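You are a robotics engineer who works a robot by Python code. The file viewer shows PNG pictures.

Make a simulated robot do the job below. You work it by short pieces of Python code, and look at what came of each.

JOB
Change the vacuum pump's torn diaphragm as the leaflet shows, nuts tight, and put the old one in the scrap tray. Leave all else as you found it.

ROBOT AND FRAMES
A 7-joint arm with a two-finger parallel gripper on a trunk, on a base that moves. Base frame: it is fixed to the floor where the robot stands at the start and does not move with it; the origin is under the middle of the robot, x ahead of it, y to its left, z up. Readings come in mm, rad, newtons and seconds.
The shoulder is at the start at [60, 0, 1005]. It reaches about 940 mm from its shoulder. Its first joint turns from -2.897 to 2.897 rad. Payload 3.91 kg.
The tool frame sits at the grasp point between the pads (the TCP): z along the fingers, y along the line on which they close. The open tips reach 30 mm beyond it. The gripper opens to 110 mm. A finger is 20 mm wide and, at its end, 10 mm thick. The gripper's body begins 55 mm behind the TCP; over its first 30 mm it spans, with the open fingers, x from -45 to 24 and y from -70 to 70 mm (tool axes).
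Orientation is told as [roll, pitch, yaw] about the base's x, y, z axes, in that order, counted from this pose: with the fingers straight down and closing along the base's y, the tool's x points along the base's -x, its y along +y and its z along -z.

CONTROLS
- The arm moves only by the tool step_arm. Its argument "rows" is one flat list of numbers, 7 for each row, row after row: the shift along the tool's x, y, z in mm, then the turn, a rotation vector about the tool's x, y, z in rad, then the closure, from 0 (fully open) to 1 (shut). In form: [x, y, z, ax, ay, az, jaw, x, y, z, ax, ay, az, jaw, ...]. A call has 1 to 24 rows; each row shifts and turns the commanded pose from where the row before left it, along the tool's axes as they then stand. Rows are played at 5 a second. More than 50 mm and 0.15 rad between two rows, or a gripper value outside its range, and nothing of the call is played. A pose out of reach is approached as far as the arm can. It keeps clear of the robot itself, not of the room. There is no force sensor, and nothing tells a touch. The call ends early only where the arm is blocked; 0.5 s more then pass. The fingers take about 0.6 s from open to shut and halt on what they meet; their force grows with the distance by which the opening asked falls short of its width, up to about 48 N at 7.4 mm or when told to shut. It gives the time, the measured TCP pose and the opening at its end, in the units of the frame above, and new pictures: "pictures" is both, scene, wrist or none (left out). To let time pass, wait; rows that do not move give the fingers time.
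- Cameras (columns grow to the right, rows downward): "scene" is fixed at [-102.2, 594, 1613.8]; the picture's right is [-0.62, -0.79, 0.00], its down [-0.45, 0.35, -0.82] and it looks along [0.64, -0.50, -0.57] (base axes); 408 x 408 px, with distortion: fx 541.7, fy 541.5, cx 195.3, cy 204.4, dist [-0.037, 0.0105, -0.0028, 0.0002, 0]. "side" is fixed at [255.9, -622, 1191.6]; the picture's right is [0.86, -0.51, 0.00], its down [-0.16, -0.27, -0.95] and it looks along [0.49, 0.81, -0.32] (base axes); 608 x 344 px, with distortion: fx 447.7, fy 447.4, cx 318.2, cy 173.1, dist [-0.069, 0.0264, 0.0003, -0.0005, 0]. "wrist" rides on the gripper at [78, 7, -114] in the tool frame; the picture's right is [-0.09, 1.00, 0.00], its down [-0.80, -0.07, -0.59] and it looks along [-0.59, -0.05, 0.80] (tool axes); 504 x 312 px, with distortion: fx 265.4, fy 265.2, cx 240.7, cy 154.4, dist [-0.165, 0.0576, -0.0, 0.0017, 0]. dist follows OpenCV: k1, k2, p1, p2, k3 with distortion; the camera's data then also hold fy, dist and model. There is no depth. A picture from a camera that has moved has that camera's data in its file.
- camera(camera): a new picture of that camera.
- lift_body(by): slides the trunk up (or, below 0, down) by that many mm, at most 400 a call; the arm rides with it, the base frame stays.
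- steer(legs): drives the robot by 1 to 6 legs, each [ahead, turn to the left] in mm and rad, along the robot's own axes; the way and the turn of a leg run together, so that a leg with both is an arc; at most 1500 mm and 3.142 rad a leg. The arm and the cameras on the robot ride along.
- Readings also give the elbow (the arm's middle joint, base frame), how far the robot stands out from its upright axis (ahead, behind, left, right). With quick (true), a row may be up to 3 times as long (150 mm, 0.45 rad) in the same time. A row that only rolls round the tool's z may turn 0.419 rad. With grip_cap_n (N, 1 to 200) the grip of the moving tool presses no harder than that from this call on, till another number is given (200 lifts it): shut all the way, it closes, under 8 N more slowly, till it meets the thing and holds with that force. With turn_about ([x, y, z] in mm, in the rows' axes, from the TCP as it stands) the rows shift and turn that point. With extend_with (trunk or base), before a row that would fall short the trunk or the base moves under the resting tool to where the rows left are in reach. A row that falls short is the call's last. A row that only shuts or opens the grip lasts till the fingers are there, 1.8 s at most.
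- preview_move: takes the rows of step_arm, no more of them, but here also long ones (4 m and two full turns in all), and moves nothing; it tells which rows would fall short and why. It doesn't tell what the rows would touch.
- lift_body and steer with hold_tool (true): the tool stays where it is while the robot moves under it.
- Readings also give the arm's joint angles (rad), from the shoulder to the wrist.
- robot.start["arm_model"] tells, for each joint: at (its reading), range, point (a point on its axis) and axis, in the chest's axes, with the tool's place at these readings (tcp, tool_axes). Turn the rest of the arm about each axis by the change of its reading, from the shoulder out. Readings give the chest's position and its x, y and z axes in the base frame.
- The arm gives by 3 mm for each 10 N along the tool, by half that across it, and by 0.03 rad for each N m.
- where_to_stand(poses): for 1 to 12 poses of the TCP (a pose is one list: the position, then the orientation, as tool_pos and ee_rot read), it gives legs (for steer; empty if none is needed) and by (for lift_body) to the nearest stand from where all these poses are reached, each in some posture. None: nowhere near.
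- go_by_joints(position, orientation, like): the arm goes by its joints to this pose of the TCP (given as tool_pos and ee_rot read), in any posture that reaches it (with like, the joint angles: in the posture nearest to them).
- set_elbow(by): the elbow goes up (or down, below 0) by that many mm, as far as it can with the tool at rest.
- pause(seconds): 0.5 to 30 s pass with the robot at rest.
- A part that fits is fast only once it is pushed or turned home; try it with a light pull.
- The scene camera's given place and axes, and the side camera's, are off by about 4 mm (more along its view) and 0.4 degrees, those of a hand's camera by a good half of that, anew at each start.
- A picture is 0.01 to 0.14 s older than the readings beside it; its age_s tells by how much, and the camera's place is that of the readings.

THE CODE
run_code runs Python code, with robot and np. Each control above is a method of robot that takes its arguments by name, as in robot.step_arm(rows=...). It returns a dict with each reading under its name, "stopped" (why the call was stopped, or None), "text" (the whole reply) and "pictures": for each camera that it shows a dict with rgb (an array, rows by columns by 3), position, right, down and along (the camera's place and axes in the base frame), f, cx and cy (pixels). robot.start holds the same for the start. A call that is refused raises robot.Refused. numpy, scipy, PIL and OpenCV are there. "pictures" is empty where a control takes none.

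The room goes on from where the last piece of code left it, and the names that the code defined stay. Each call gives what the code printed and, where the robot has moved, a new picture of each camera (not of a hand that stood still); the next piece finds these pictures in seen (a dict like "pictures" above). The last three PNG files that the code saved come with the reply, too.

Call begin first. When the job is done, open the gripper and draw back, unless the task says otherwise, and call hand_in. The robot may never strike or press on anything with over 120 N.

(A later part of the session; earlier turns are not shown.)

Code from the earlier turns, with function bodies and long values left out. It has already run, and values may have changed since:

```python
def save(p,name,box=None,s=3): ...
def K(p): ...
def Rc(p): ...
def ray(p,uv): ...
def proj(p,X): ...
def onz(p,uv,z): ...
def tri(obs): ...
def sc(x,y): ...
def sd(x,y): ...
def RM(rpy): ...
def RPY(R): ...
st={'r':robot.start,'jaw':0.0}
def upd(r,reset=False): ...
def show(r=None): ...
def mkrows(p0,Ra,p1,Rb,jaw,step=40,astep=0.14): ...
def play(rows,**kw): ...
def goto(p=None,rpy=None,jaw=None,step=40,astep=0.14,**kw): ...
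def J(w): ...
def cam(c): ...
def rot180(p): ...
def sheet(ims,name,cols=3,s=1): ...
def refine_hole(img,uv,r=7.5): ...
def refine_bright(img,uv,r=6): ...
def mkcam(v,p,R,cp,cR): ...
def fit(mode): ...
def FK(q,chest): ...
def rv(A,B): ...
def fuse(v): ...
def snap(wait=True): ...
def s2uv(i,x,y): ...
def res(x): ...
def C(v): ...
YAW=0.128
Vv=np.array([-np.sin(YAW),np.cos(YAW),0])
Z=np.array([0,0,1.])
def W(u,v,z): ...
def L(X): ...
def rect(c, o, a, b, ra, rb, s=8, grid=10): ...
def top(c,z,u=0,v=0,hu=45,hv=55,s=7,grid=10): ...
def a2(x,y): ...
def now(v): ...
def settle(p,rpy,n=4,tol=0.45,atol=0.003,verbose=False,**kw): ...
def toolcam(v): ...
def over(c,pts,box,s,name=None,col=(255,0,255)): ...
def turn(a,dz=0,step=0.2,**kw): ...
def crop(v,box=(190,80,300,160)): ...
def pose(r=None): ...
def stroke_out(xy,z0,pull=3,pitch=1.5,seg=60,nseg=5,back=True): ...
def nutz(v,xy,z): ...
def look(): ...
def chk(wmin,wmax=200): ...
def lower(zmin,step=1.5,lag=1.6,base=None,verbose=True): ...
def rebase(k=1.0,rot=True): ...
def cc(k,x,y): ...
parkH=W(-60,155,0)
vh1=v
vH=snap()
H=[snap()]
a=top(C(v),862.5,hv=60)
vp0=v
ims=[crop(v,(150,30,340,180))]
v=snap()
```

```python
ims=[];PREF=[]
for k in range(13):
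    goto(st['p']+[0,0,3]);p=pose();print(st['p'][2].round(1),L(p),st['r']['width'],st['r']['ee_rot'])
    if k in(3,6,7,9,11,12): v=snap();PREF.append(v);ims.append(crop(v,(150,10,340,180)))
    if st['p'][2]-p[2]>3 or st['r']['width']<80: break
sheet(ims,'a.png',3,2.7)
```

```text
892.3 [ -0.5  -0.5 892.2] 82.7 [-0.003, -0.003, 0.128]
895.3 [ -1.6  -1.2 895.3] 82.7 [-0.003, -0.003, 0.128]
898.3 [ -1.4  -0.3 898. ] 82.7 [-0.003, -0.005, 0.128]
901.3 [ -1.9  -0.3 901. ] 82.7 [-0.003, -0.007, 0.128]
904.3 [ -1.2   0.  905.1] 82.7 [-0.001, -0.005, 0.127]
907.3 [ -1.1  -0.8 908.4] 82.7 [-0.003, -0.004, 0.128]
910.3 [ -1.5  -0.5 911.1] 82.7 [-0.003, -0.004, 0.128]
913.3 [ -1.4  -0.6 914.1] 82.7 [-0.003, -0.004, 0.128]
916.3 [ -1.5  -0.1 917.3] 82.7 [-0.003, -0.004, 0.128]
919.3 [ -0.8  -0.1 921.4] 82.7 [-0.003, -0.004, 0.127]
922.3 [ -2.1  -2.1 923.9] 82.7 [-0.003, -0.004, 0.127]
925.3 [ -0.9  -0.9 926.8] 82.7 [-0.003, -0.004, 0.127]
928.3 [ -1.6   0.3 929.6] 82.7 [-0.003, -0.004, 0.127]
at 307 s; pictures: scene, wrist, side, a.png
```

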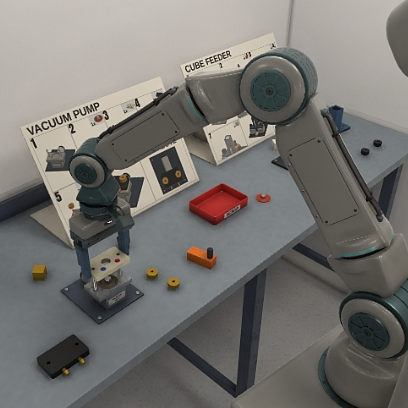

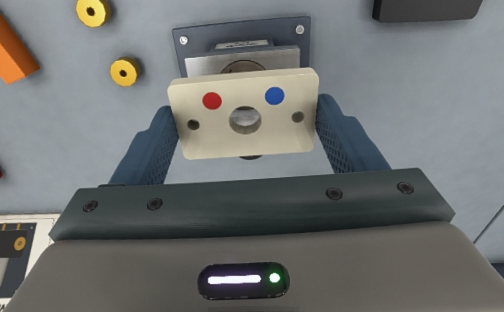

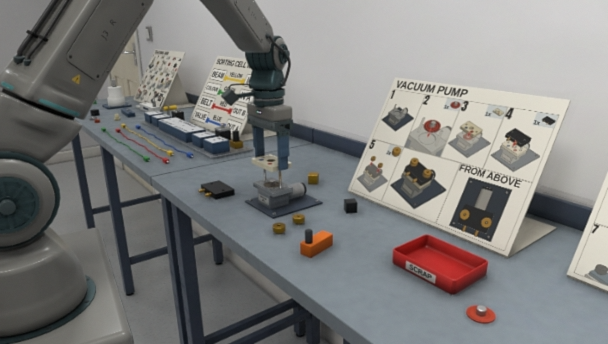

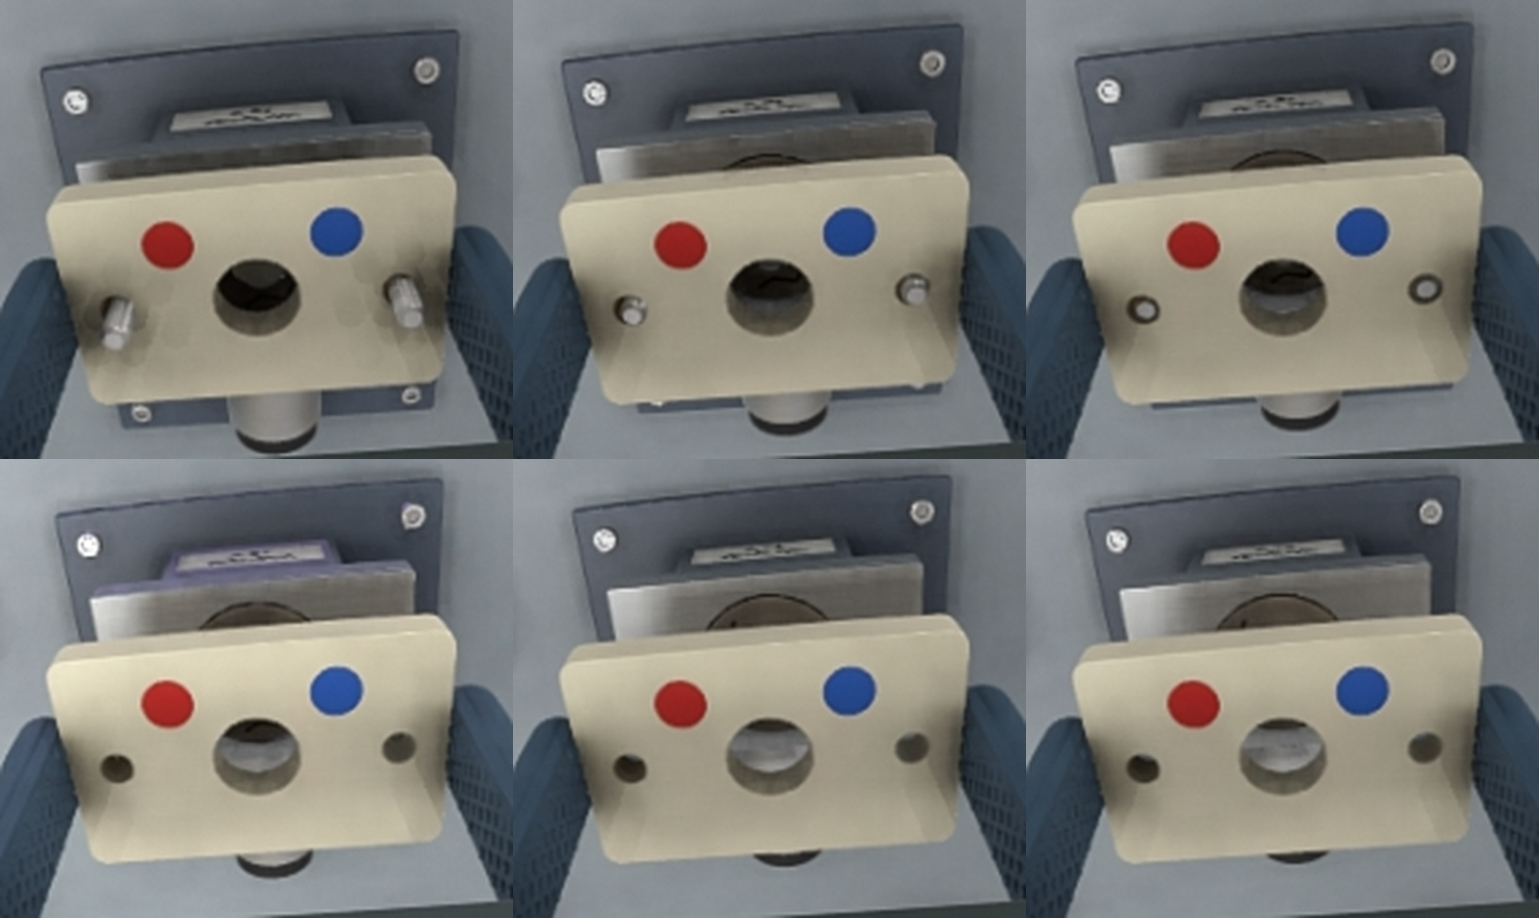

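```python
parkP=W(20,155,0)
goto(st['p']+[0,0,8]);chk(80)
goto(parkP+[0,0,936],step=25);chk(80)
goto(parkP+[0,0,850],step=25);chk(80)
v=rebase();now(v)
goto(parkP+[0,0,838],step=5);print(pose())
lower(826,base=0.3)
v=snap();now(v);vp1=v
goto(st['p']+[0,0,1.5]);goto(jaw=J(102));goto(st['p']+[0,0,25],step=10)
vP=snap()
goto(parkP+[0,0,945])
goto(W(0,0,925),jaw=J(40));H=[snap()]
goto(W(20,0,925));H.append(snap())
goto(W(-38,0,905),[0,-0.5,YAW]);H.append(snap())
sheet([crop(h,(150,10,340,160)) for h in H+[vP]],'a.png',2,4)
sheet([top(C(H[0]),852),top(C(H[1]),852)],'b.png',2)
```

```text
fused [648.09, 387.54, 851.05] pump [19.95, 152.98, 851.05] rpy [-0.0039, -0.004, 0.1262] w 82.7 q [-0.464, 0.857, 0.375, 1.388, -0.351, 0.962, 0.798]
[646.2 390.8 837.9]
  cmdz 836.5 [647.3 389.8 836.2] lag -0.58 82.7 [-0.003, -0.004, 0.127]
  cmdz 835.0 [647.  390.8 835.3] lag 0.01 82.7 [-0.003, -0.004, 0.127]
  cmdz 833.5 [647.2 390.  833. ] lag -0.76 82.7 [-0.003, -0.004, 0.127]
  cmdz 832.0 [647.2 389.8 832. ] lag -0.28 82.7 [-0.003, -0.004, 0.128]
  cmdz 830.5 [647.2 389.7 832. ] lag 1.22 82.7 [-0.003, -0.004, 0.127]
  cmdz 829.0 [647.1 389.7 832. ] lag 2.72 82.7 [-0.003, -0.004, 0.127]
fused [647.3, 390.03, 832.2] pump [19.49, 155.55, 832.2] rpy [-0.0031, -0.0043, 0.1265] w 82.7 q [-0.475, 0.887, 0.365, 1.388, -0.358, 0.93, 0.805]
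STOPPED clock: 323.2
tool_pos: [640.0, 233.6, 921.3]
ee_rot: [0.007, -0.499, 0.126]
width: 40.3
joint angles: [-0.494, 0.37, 0.058, 2.075, -0.74, 0.311, 1.08]
elbow: [329.4, 80.9, 1343.3]
joints allow a turn about the tool's z of: [3.665, -4.538]
trunk travel left (down, up): [-451.0, 159.0]
robot x, y, heading: [120.6, 0.2, -0.0]
stands out: [548.0, 250.0, 288.0, 258.0]
chest position: [118.6, -0.8, 1006.0]
chest axes: [[1.0, -0.0002, -0.0002], [0.0002, 1.0, 0.0001], [0.0002, -0.0001, 1.0]]
stopped in row 4: the arm was blocked; the commanded pose is now the measured one
at 324 s; pictures: scene, wrist, side, a.png, b.png
```

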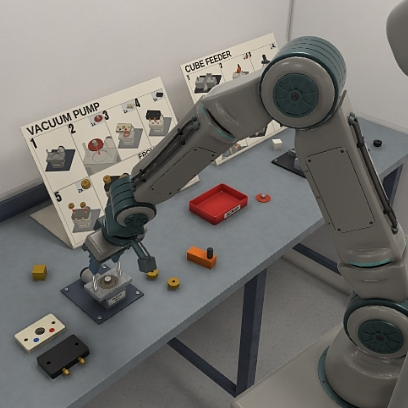

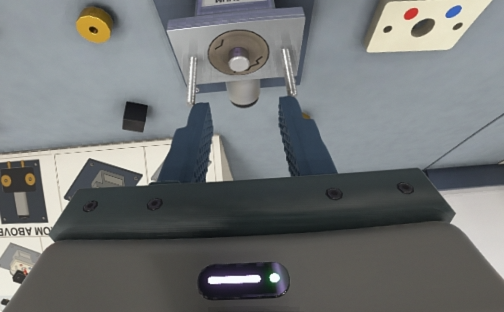

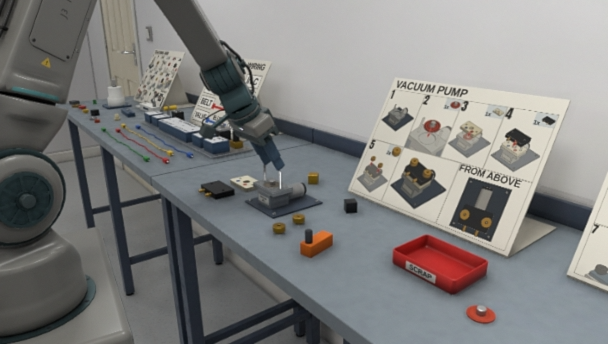

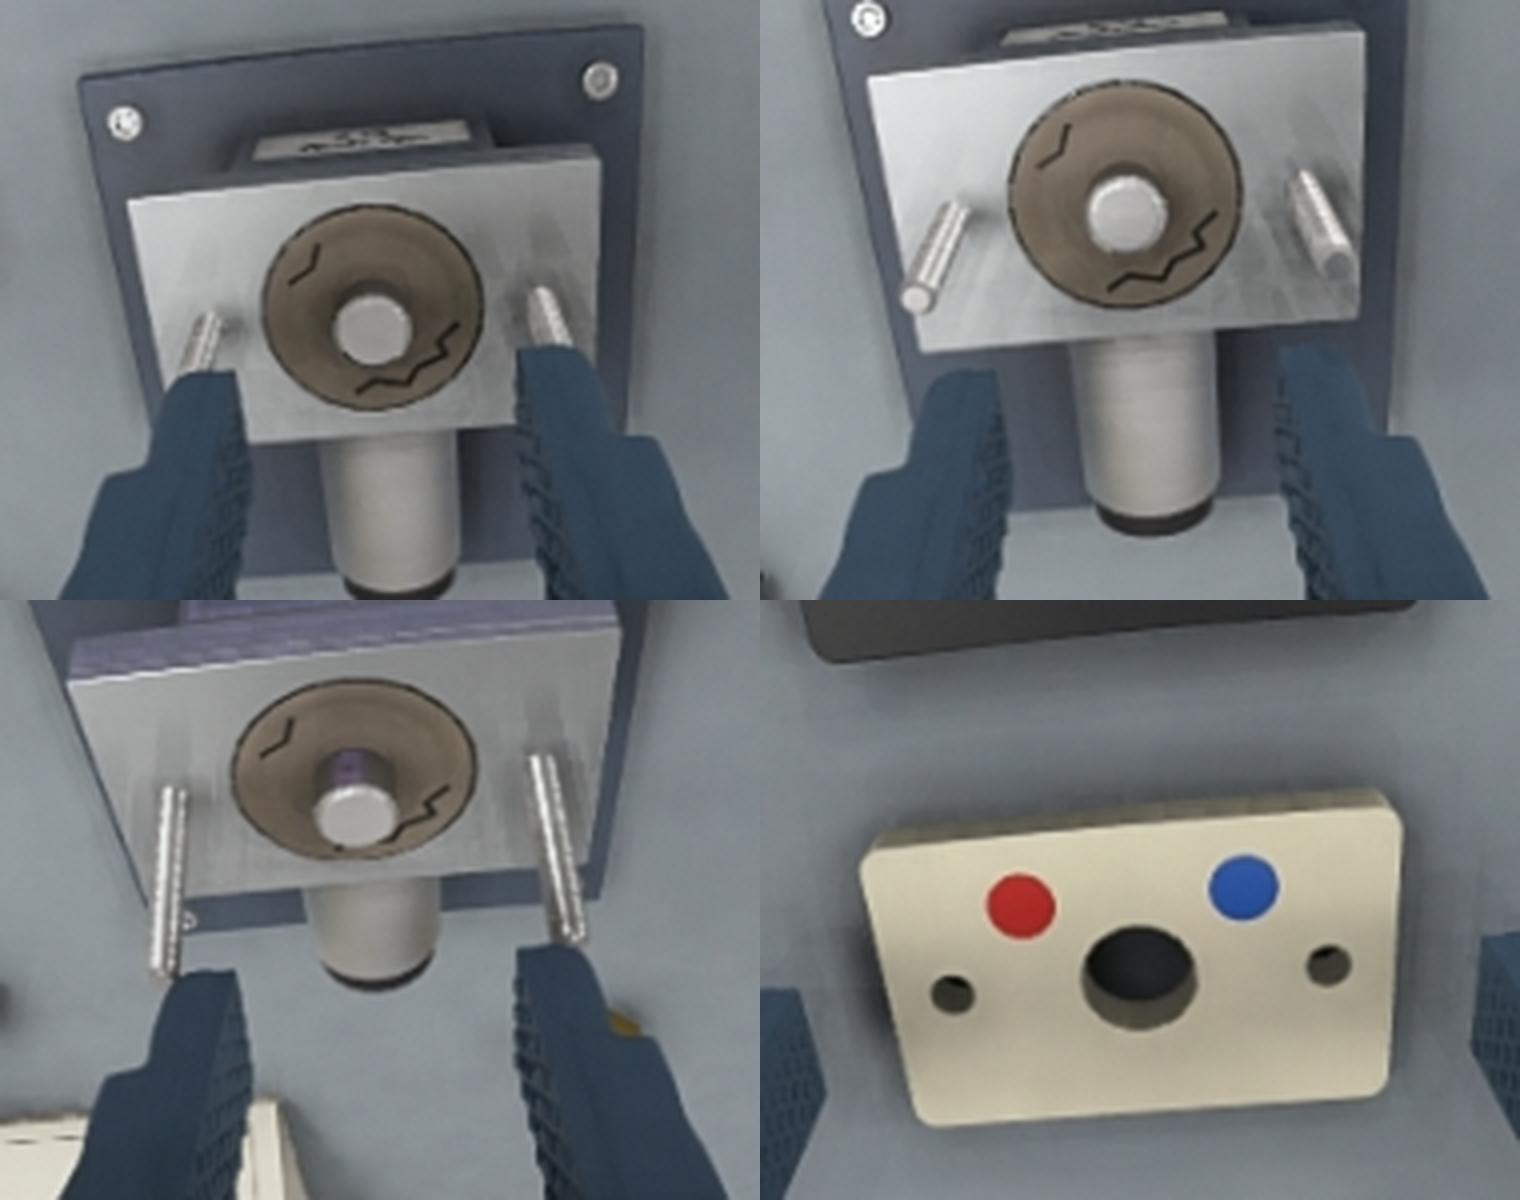

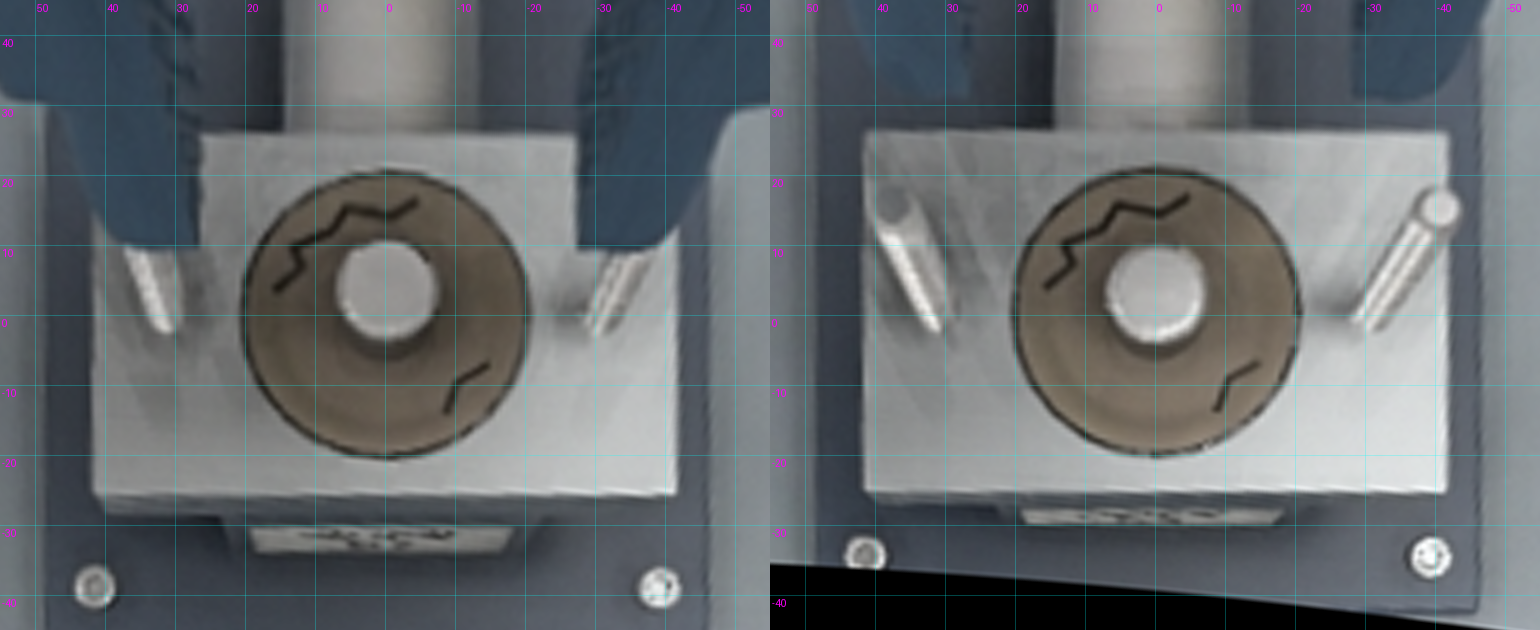

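```python
goto(st['p']+[0,0,25],step=10)
goto(W(0,0,945),[0,0,YAW])
yd=YAW-np.pi/2
goto(W(0,0,935),[0,0,yd],jaw=J(30))
v=rebase();now(v)
v=settle(W(0,0,900),[0,0,yd],n=3,step=10)
X,e=tri([(C(H[0]),cc(0,373,330)),(C(H[1]),cc(1,1127,214)),(C(H[2]),cc(2,356,816))]);print('knob top',L(X),e)
X,e=tri([(C(H[0]),cc(0,358,392)),(C(H[1]),cc(1,1110,290)),(C(H[2]),cc(2,335,848))]);print('tear',L(X),e)
X,e=tri([(C(H[0]),cc(0,291,283)),(C(H[1]),cc(1,1041,168)),(C(H[2]),cc(2,261,757))]);print('tear',L(X),e)
sheet([top(C(v),852),top(C(v),861)],'b.png',2)
```

```text
fused [651.05, 233.2, 935.05] pump [3.18, -0.48, 935.05] rpy [-0.0116, -0.001, -1.442] w 30.2 q [-0.433, 0.525, 0.037, 1.679, -0.019, 0.949, 1.916]
fused [648.14, 232.8, 899.73] pump [0.25, -0.51, 899.73] rpy [0.0006, -0.0019, -1.4413] w 30.2 q [-0.44, 0.564, 0.03, 1.728, -0.023, 0.85, 1.922]
knob top [  0.7   0.3 859. ] [array([0.2, 0.2]), array([ 0. , -0.2]), array([-0.3, -0. ])]
tear [ 17.8  -4.4 849.6] [array([-0.1,  0.3]), array([ 0.1, -0.3]), array([ 0. , -0.1])]
tear [ -6.4 -14.4 850.6] [array([0.2, 0.2]), array([-0.1, -0.2]), array([-0.1, -0. ])]
at 333 s; pictures: scene, wrist, side, b.png
```

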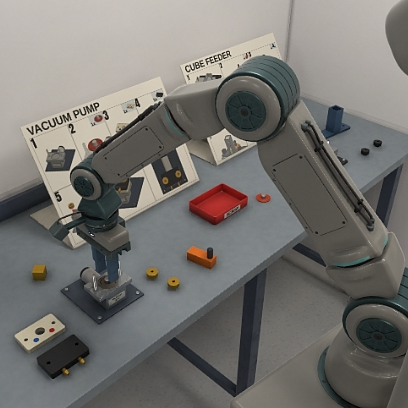

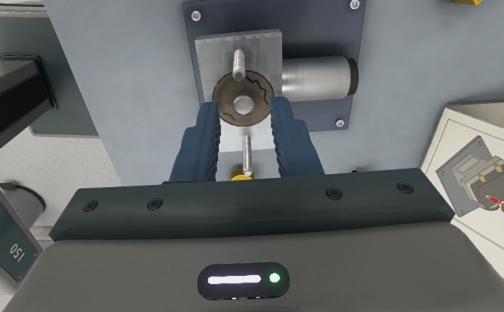

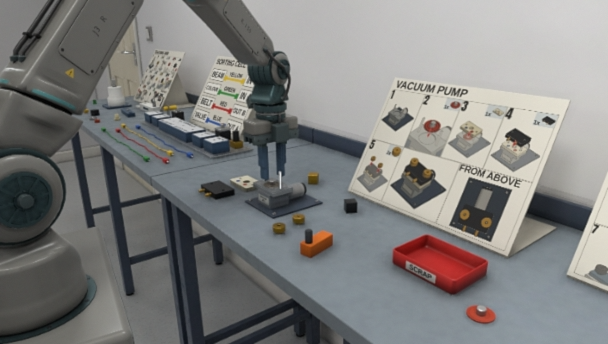

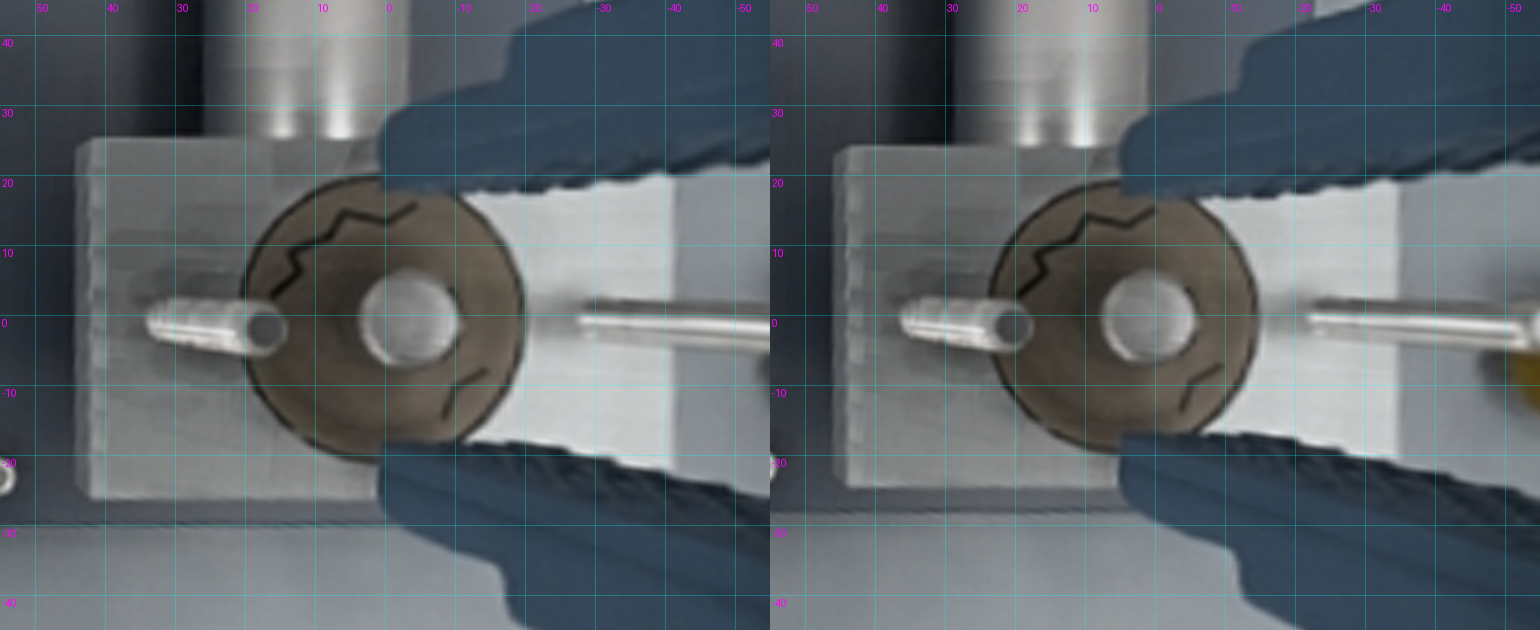

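```python
v=settle(W(0,0,883),[0,0,yd],n=2,step=6,tol=0.7)
goto(jaw=1.0);v=snap();now(v);vd0=v;ims=[crop(v,(180,50,320,170))]
for dz in (2,3,5):
    goto(st['p']+[0,0,dz]);v=snap();now(v);ims.append(crop(v,(180,50,320,170)))
sheet(ims,'a.png',2,5)
```

```text
fused [647.81, 233.0, 882.15] pump [-0.06, -0.26, 882.15] rpy [0.0005, -0.0017, -1.441] w 30.2 q [-0.443, 0.592, 0.028, 1.738, -0.023, 0.812, 1.923]
fused [647.73, 233.7, 882.63] pump [-0.04, 0.44, 882.63] rpy [-0.0017, -0.0018, -1.4465] w 12.1 q [-0.445, 0.592, 0.026, 1.737, -0.021, 0.815, 1.927]
fused [647.91, 233.96, 884.28] pump [0.16, 0.67, 884.28] rpy [-0.0007, -0.002, -1.4475] w 12.1 q [-0.445, 0.588, 0.026, 1.737, -0.021, 0.819, 1.927]
fused [647.52, 233.05, 887.03] pump [-0.33, -0.18, 887.03] rpy [0.0005, -0.001, -1.4467] w 12.1 q [-0.445, 0.583, 0.026, 1.737, -0.021, 0.822, 1.927]
fused [647.96, 233.01, 892.02] pump [0.1, -0.27, 892.02] rpy [-0.0003, -0.0022, -1.4471] w 12.1 q [-0.445, 0.576, 0.024, 1.733, -0.021, 0.834, 1.927]
at 338 s; pictures: scene, wrist, side, a.png
```

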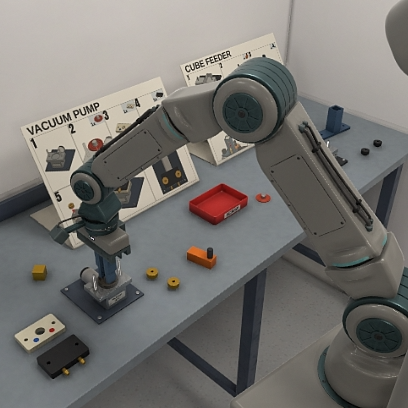

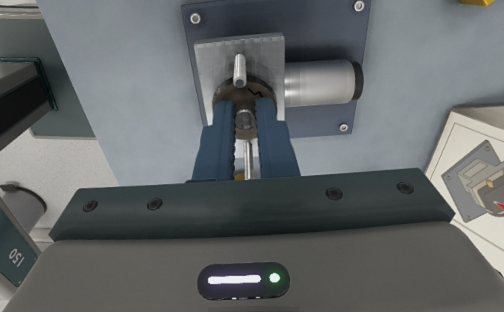

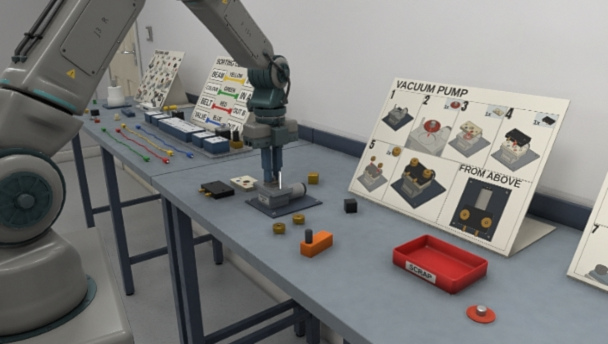

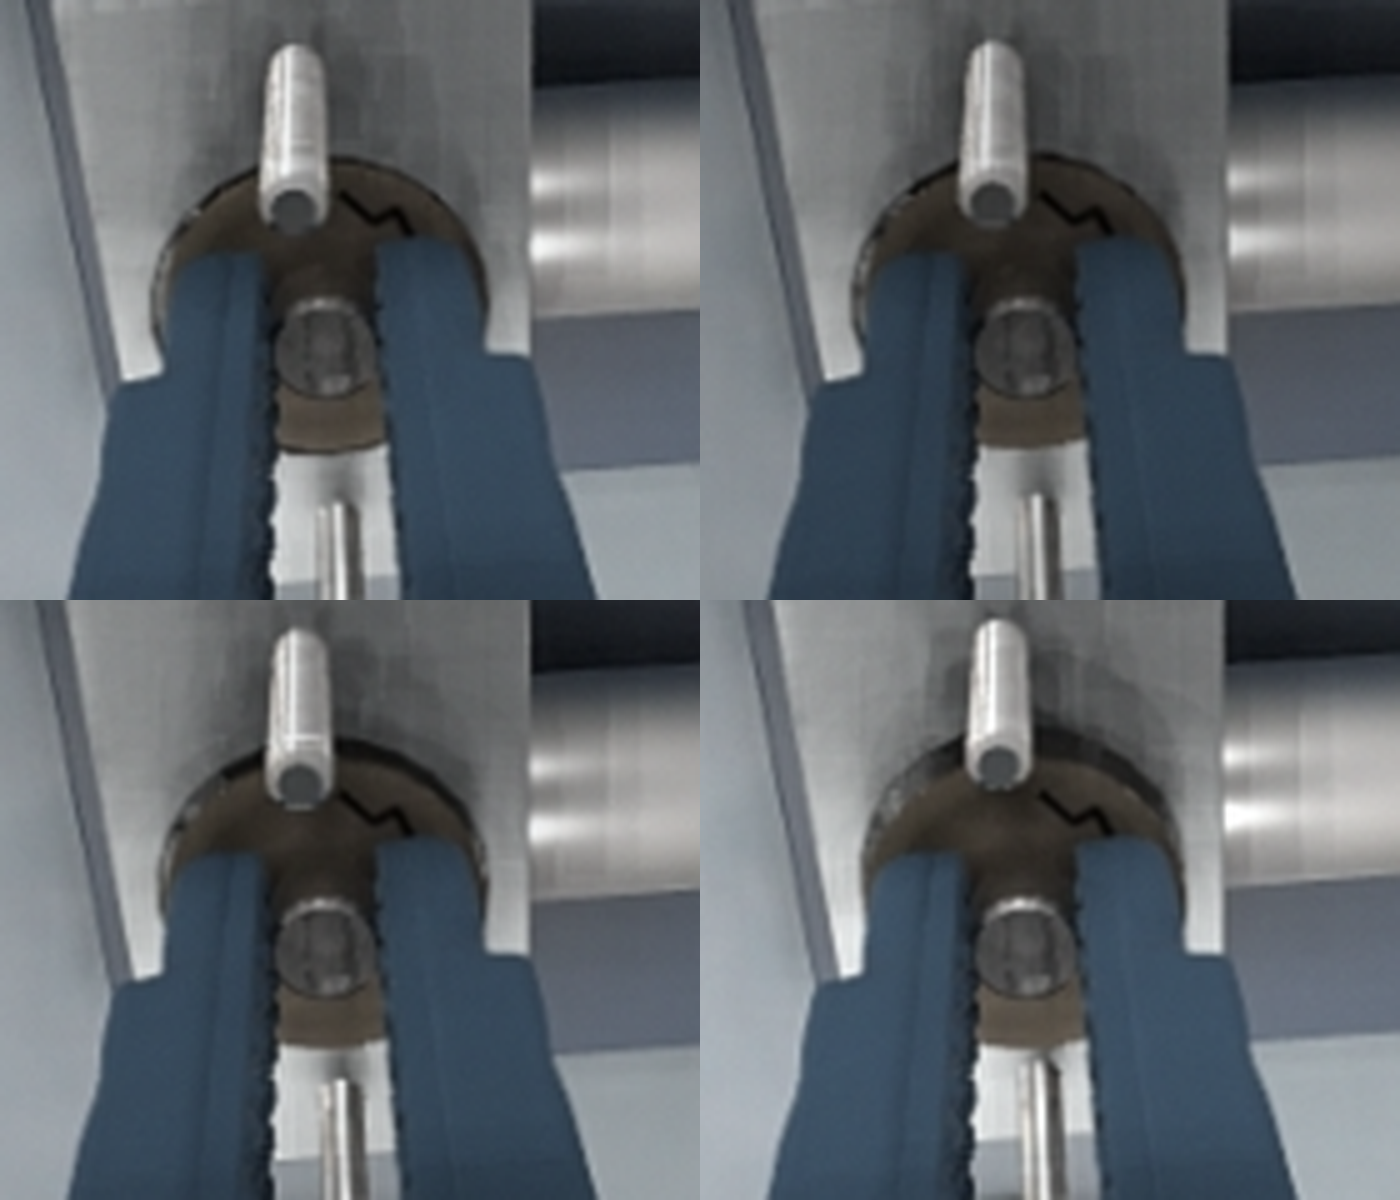

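```python
goto(W(0,0,940),step=15);chk(10)
tray=np.array([767,-159,0.])
goto([700,50,940],[0,0,-0.6],step=25);chk(10)
goto(tray+[0,0,930],[0,0,YAW],step=25);chk(10)
v=rebase();now(v)
goto(tray+[0,0,875],step=20);chk(10);v2=snap();now(v2)
def topw(c,x,y,z,hx=60,hy=80,s=5,grid=10): return rect(c,np.array([0,0,z]),np.array([0,1.,0]),np.array([1.,0,0]),(y+hy,y-hy),(x+hx,x-hx),s,grid)
sheet([topw(C(v),767,-159,825,70,90,4,20),topw(C(v2),767,-159,825,70,90,4,20)],'a.png',2)
```

```text
fused [764.01, -158.7, 930.63] pump [65.19, -403.59, 930.63] rpy [0.0004, 0.0018, 0.1192] w 12.1 q [0.435, 0.737, 0.283, 1.339, -0.213, 1.098, -0.244]
fused [768.29, -159.27, 873.75] pump [69.37, -404.71, 873.75] rpy [-0.001, 0.0011, 0.1194] w 12.1 q [0.422, 0.813, 0.262, 1.367, -0.229, 0.991, -0.234]
at 346 s; pictures: scene, wrist, side, a.png
```

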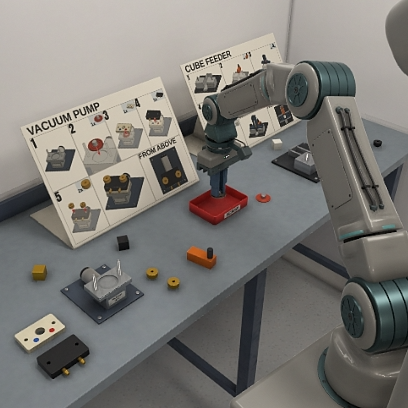

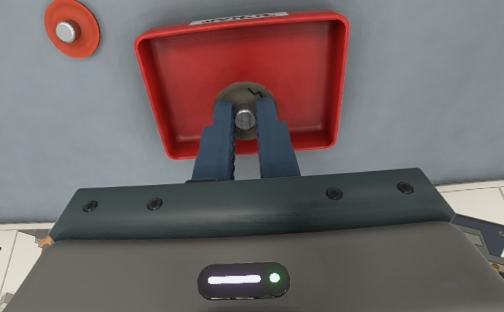

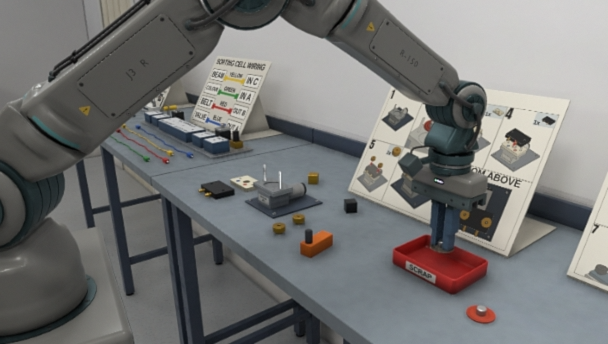

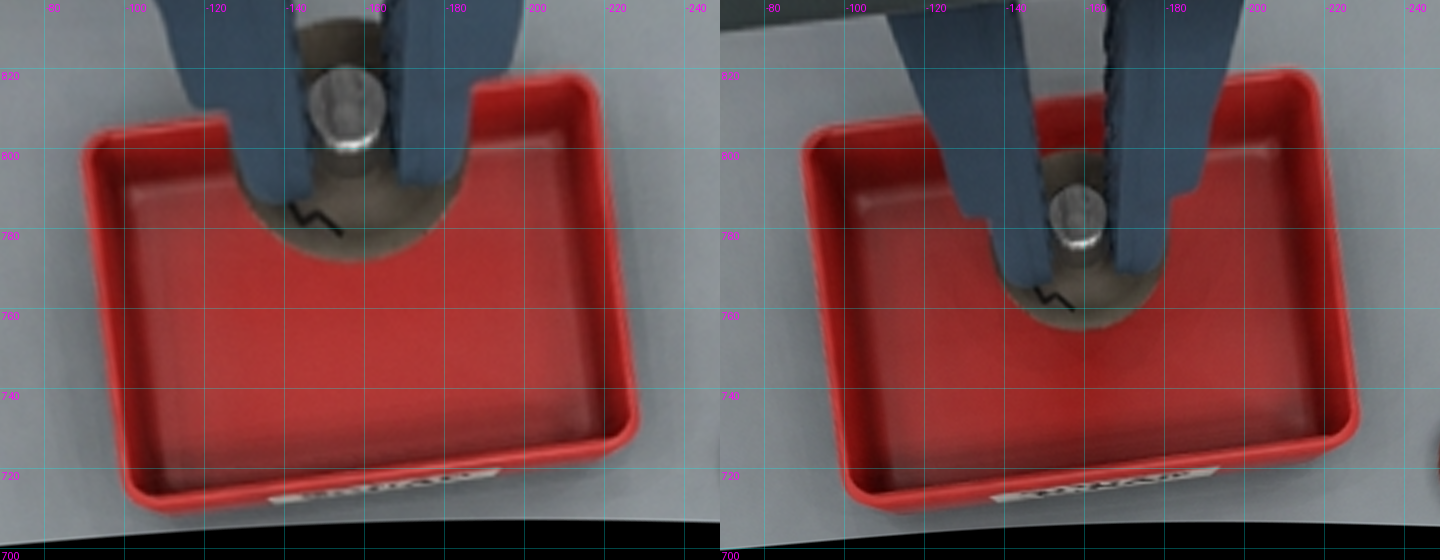

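```python
goto(tray+[0,0,846],step=10);print(pose())
lower(830)
goto(st['p']+[0,0,1.5]);goto(jaw=J(30));goto(st['p']+[0,0,60],step=15);vt=snap()
ND=np.array([727,-281,0.])
goto(ND+[0,0,895]);v=rebase();N=[v]
goto(ND+[0,0,865]);N.append(snap())
goto(ND+[0,0,865],[0,0,YAW+0.9]);N.append(snap())
goto(ND+[0,0,865],[0,0,YAW-0.9]);N.append(snap())
sheet([crop(h,(150,10,340,160)) for h in N],'a.png',2,4)
sheet([crop(vt,(130,0,360,180))],'b.png',1,3)
```

```text
[ 767.8 -160.   844.8]
  cmdz 844.5 [ 768.  -159.5  843.5] lag 0.14 12.1 [0.001, 0.002, 0.119]
  cmdz 843.0 [ 767.6 -159.   842. ] lag 0.14 12.1 [0.001, 0.002, 0.119]
  cmdz 841.5 [ 767.2 -158.4  840.5] lag 0.16 12.1 [0.001, 0.002, 0.119]
  cmdz 840.0 [ 767.7 -158.6  839.5] lag 0.62 12.1 [0.001, 0.002, 0.119]
  cmdz 838.5 [ 767.8 -159.6  838.3] lag 0.99 12.1 [0.001, 0.002, 0.119]
  cmdz 837.0 [ 767.6 -159.1  837.1] lag 1.25 12.1 [-0.001, 0.002, 0.119]
  cmdz 835.5 [ 767.4 -159.7  836.7] lag 2.35 12.1 [-0.002, 0.0, 0.126]
at 362 s; pictures: scene, wrist, side, a.png, b.png
```

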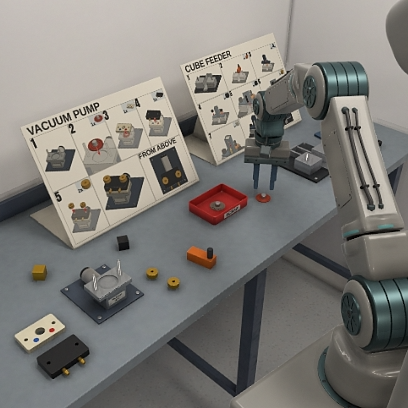

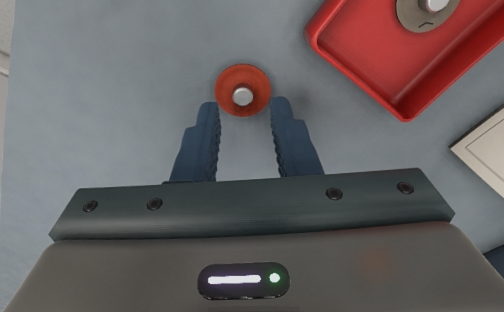

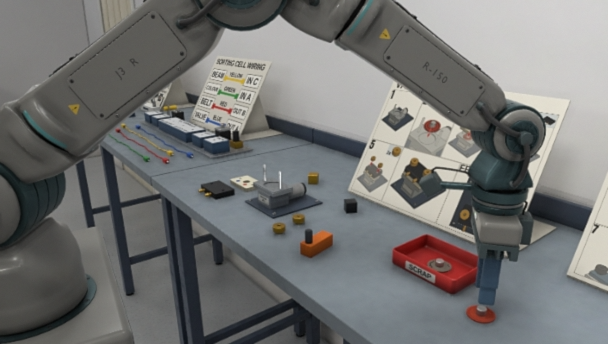

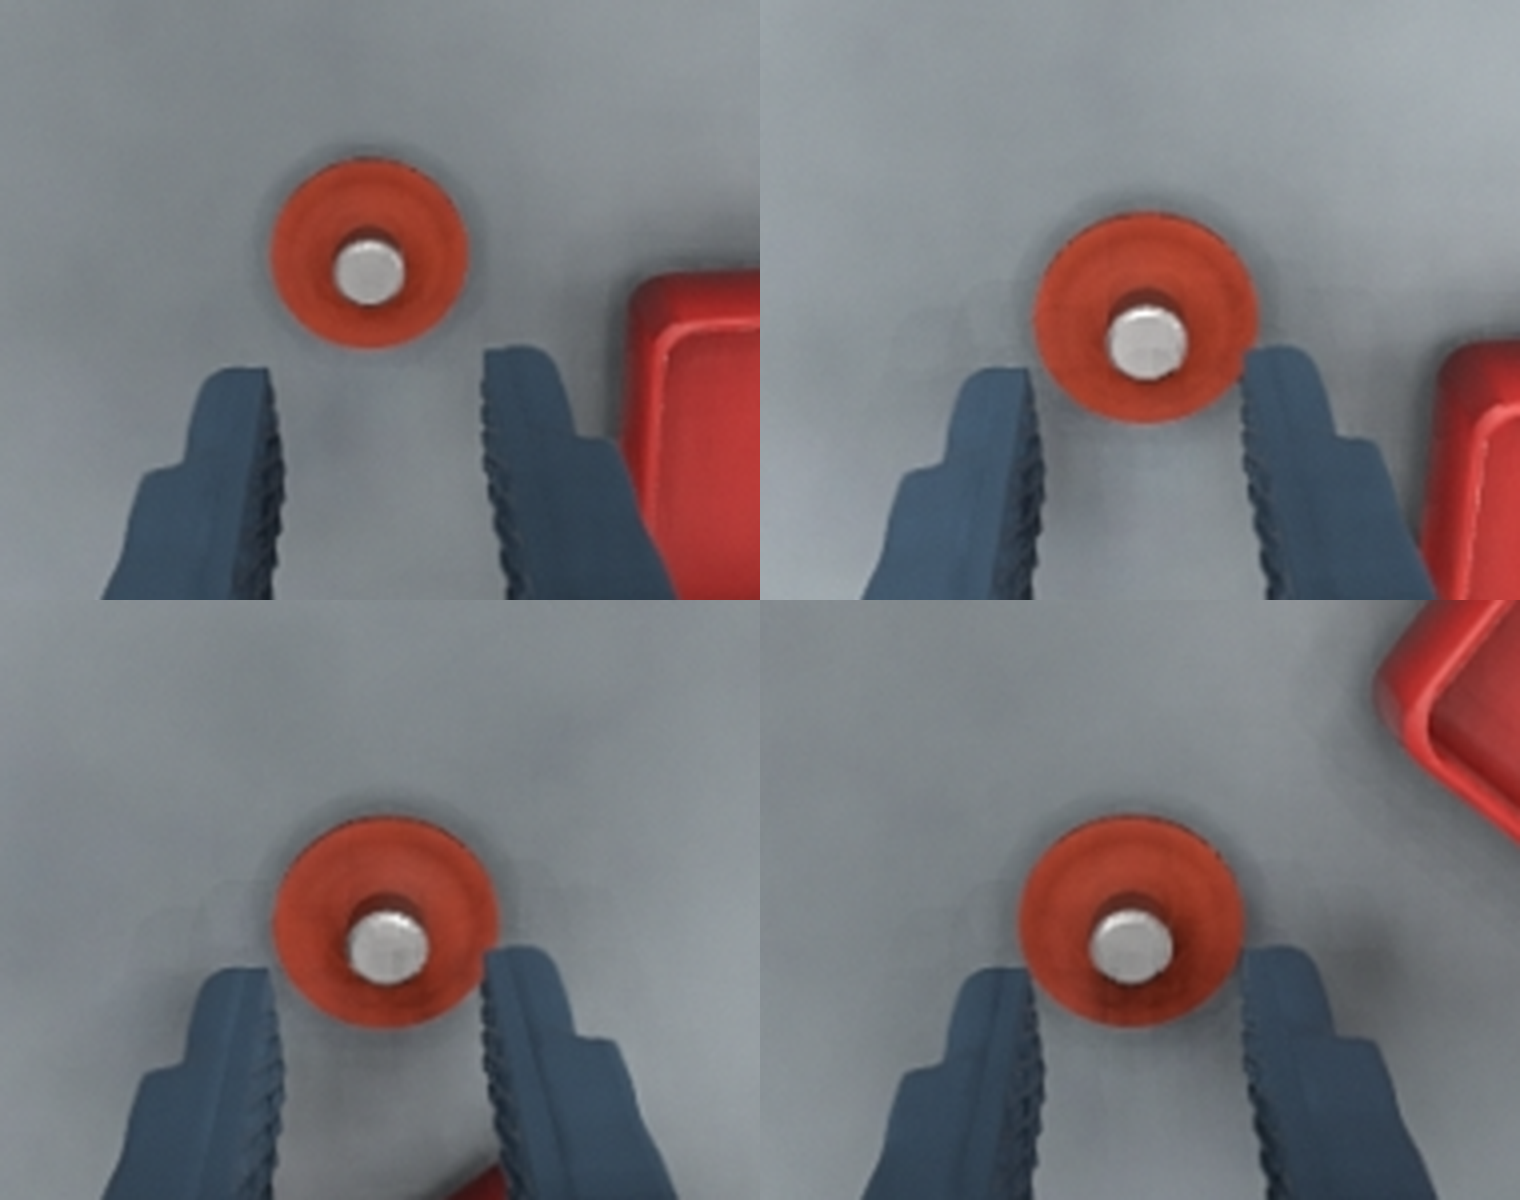

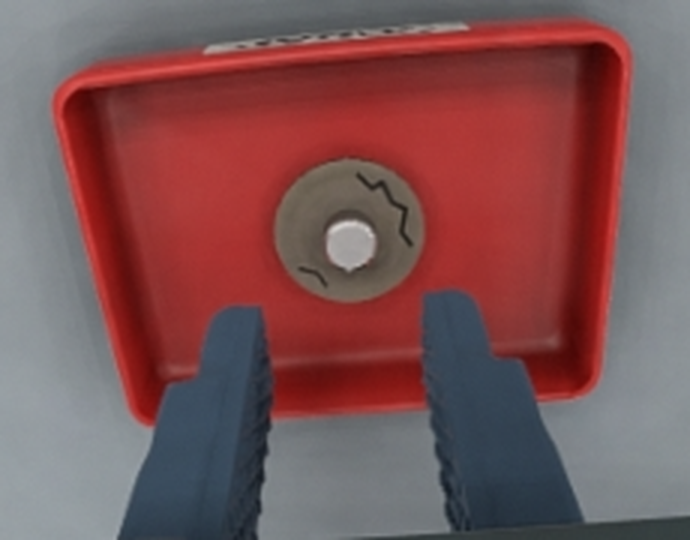

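```python
X,e=tri([(C(N[0]),cc(0,369,273)),(C(N[1]),cc(1,1147,344)),(C(N[2]),cc(2,388,947)),(C(N[3]),cc(3,1131,947))]);print('knob top',X,e)
ND=np.array([X[0],X[1],0])
v=settle(ND+[0,0,850],[0,0,YAW],n=3,step=10)
v=settle(ND+[0,0,834.5],[0,0,YAW],n=2,step=6,tol=0.7);ims=[crop(v,(180,50,320,170))]
goto(jaw=1.0);v=snap();now(v);ims.append(crop(v,(180,50,320,170)))
goto(st['p']+[0,0,10],step=5);v=snap();now(v);ims.append(crop(v,(180,50,320,170)));vn0=v
ims.append(crop(vd0,(180,50,320,170)))
sheet(ims,'a.png',2,5)
```

```text
knob top [ 725.5 -281.8  811.1] [array([-0.4, -0.2]), array([ 0.4, -0. ]), array([-0.1,  0.2]), array([0., 0.])]
fused [725.2, -282.41, 849.7] pump [10.91, -521.33, 849.7] rpy [-0.0016, -0.0005, 0.1351] w 30.3 q [0.635, 0.859, 0.265, 1.358, -0.246, 0.956, -0.452]
fused [725.99, -282.51, 835.67] pump [11.68, -521.54, 835.67] rpy [-0.0018, -0.0007, 0.1249] w 30.3 q [0.63, 0.881, 0.257, 1.36, -0.248, 0.93, -0.44]
fused [726.04, -282.54, 835.55] pump [11.73, -521.57, 835.55] rpy [-0.0018, -0.0006, 0.1249] w 11.6 q [0.63, 0.881, 0.257, 1.36, -0.248, 0.93, -0.44]
fused [726.78, -281.41, 844.23] pump [12.6, -520.54, 844.23] rpy [-0.0015, 0.0006, 0.1254] w 11.8 q [0.63, 0.869, 0.26, 1.354, -0.244, 0.949, -0.442]
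at 372 s; pictures: scene, wrist, side, a.png
```

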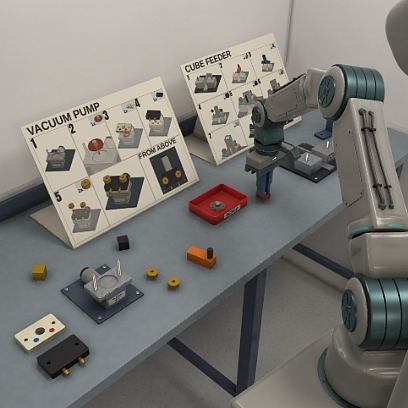

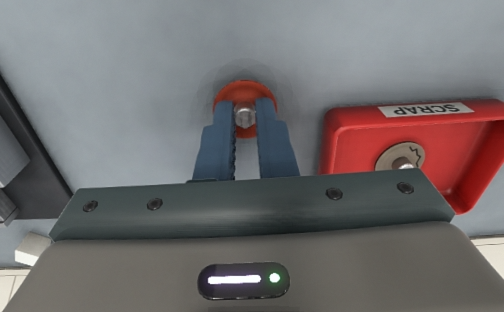

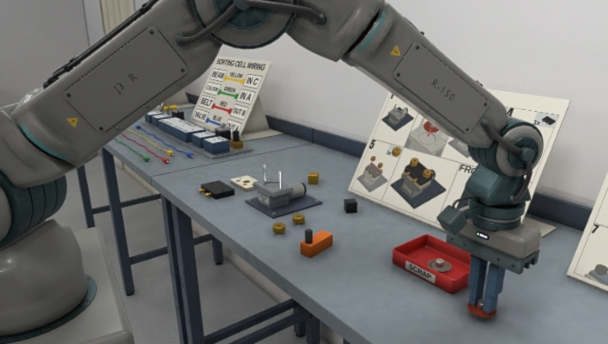

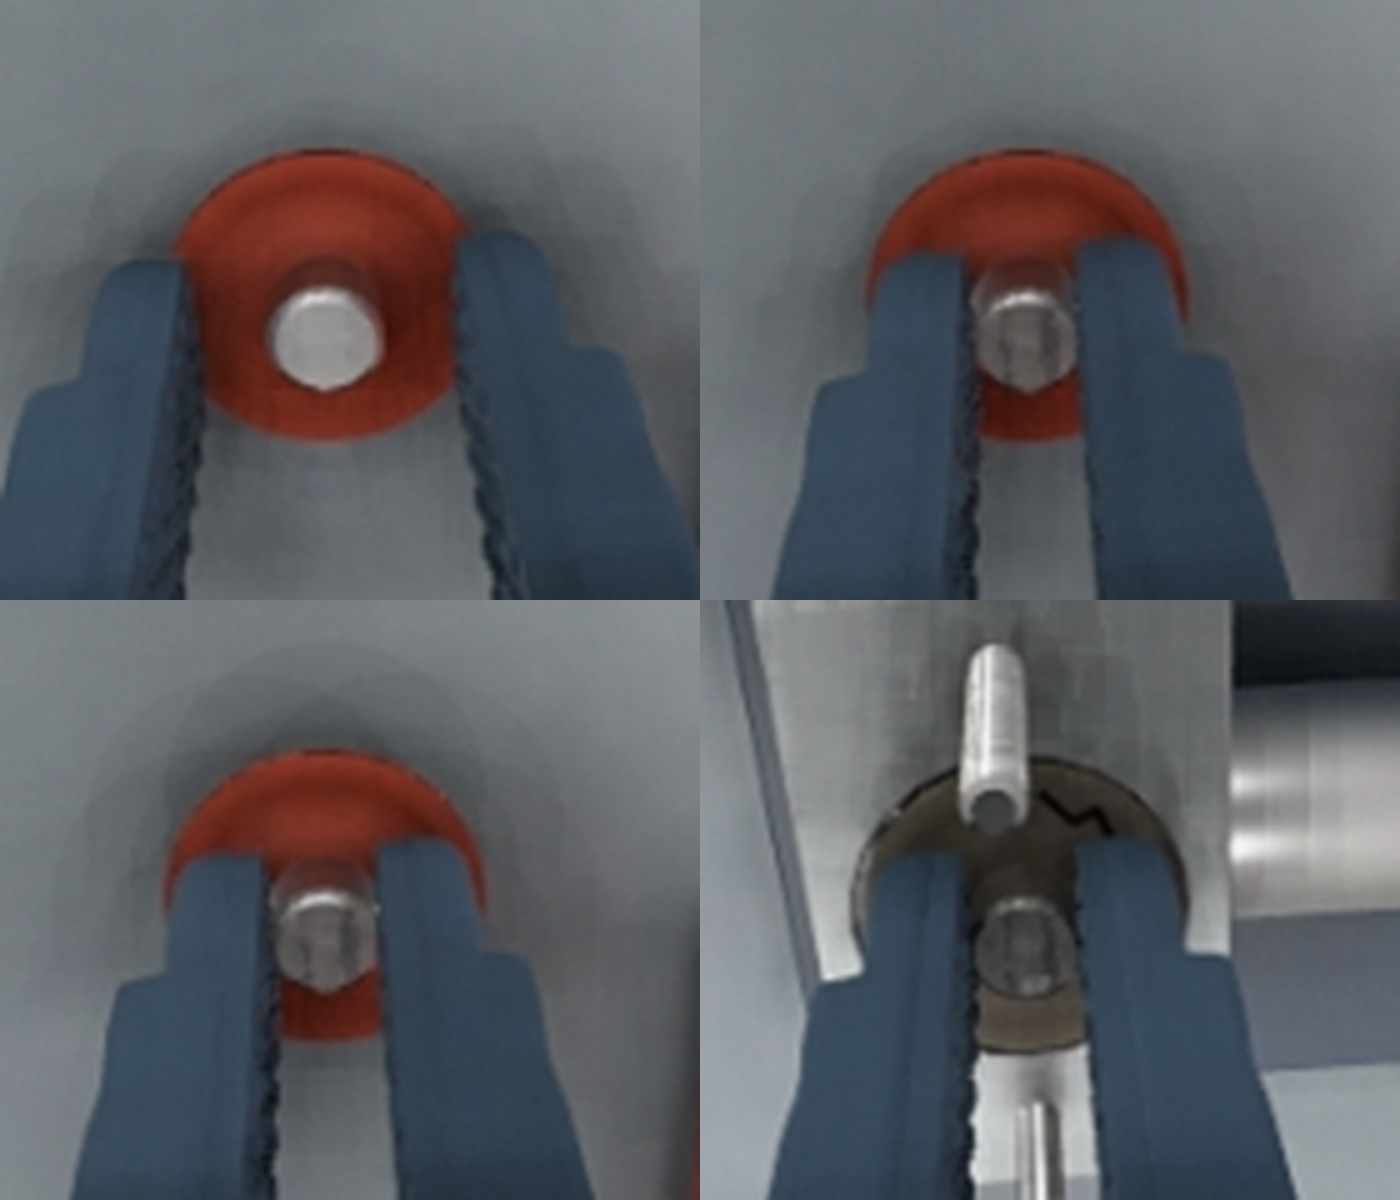

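```python
goto(ND+[0,0,940],step=25);chk(10)
goto([690,0,940],[0,0,-0.6],step=25);chk(10)
goto(W(0,-35,940),[0,0,yd],step=25);chk(10)
v=rebase();now(v);vs=v
def ttop(v,z,h=30,hy=None,s=10,grid=5): return rect(toolcam(v),np.array([0,0,z]),np.array([0,1.,0]),np.array([1.,0,0]),(-(hy or h),(hy or h)),(h,-h),s,grid)
sheet([ttop(v,32.5),ttop(vd0,31.3)],'a.png',2)
sheet([top(C(v),851.3,s=10)],'b.png',1)
```

```text
fused [654.48, 199.26, 939.72] pump [2.25, -34.58, 939.72] rpy [-0.0028, -0.0013, -1.4447] w 11.7 q [-0.353, 0.489, 0.059, 1.721, -0.035, 0.935, 1.869]
at 378 s; pictures: scene, wrist, side, a.png, b.png
```

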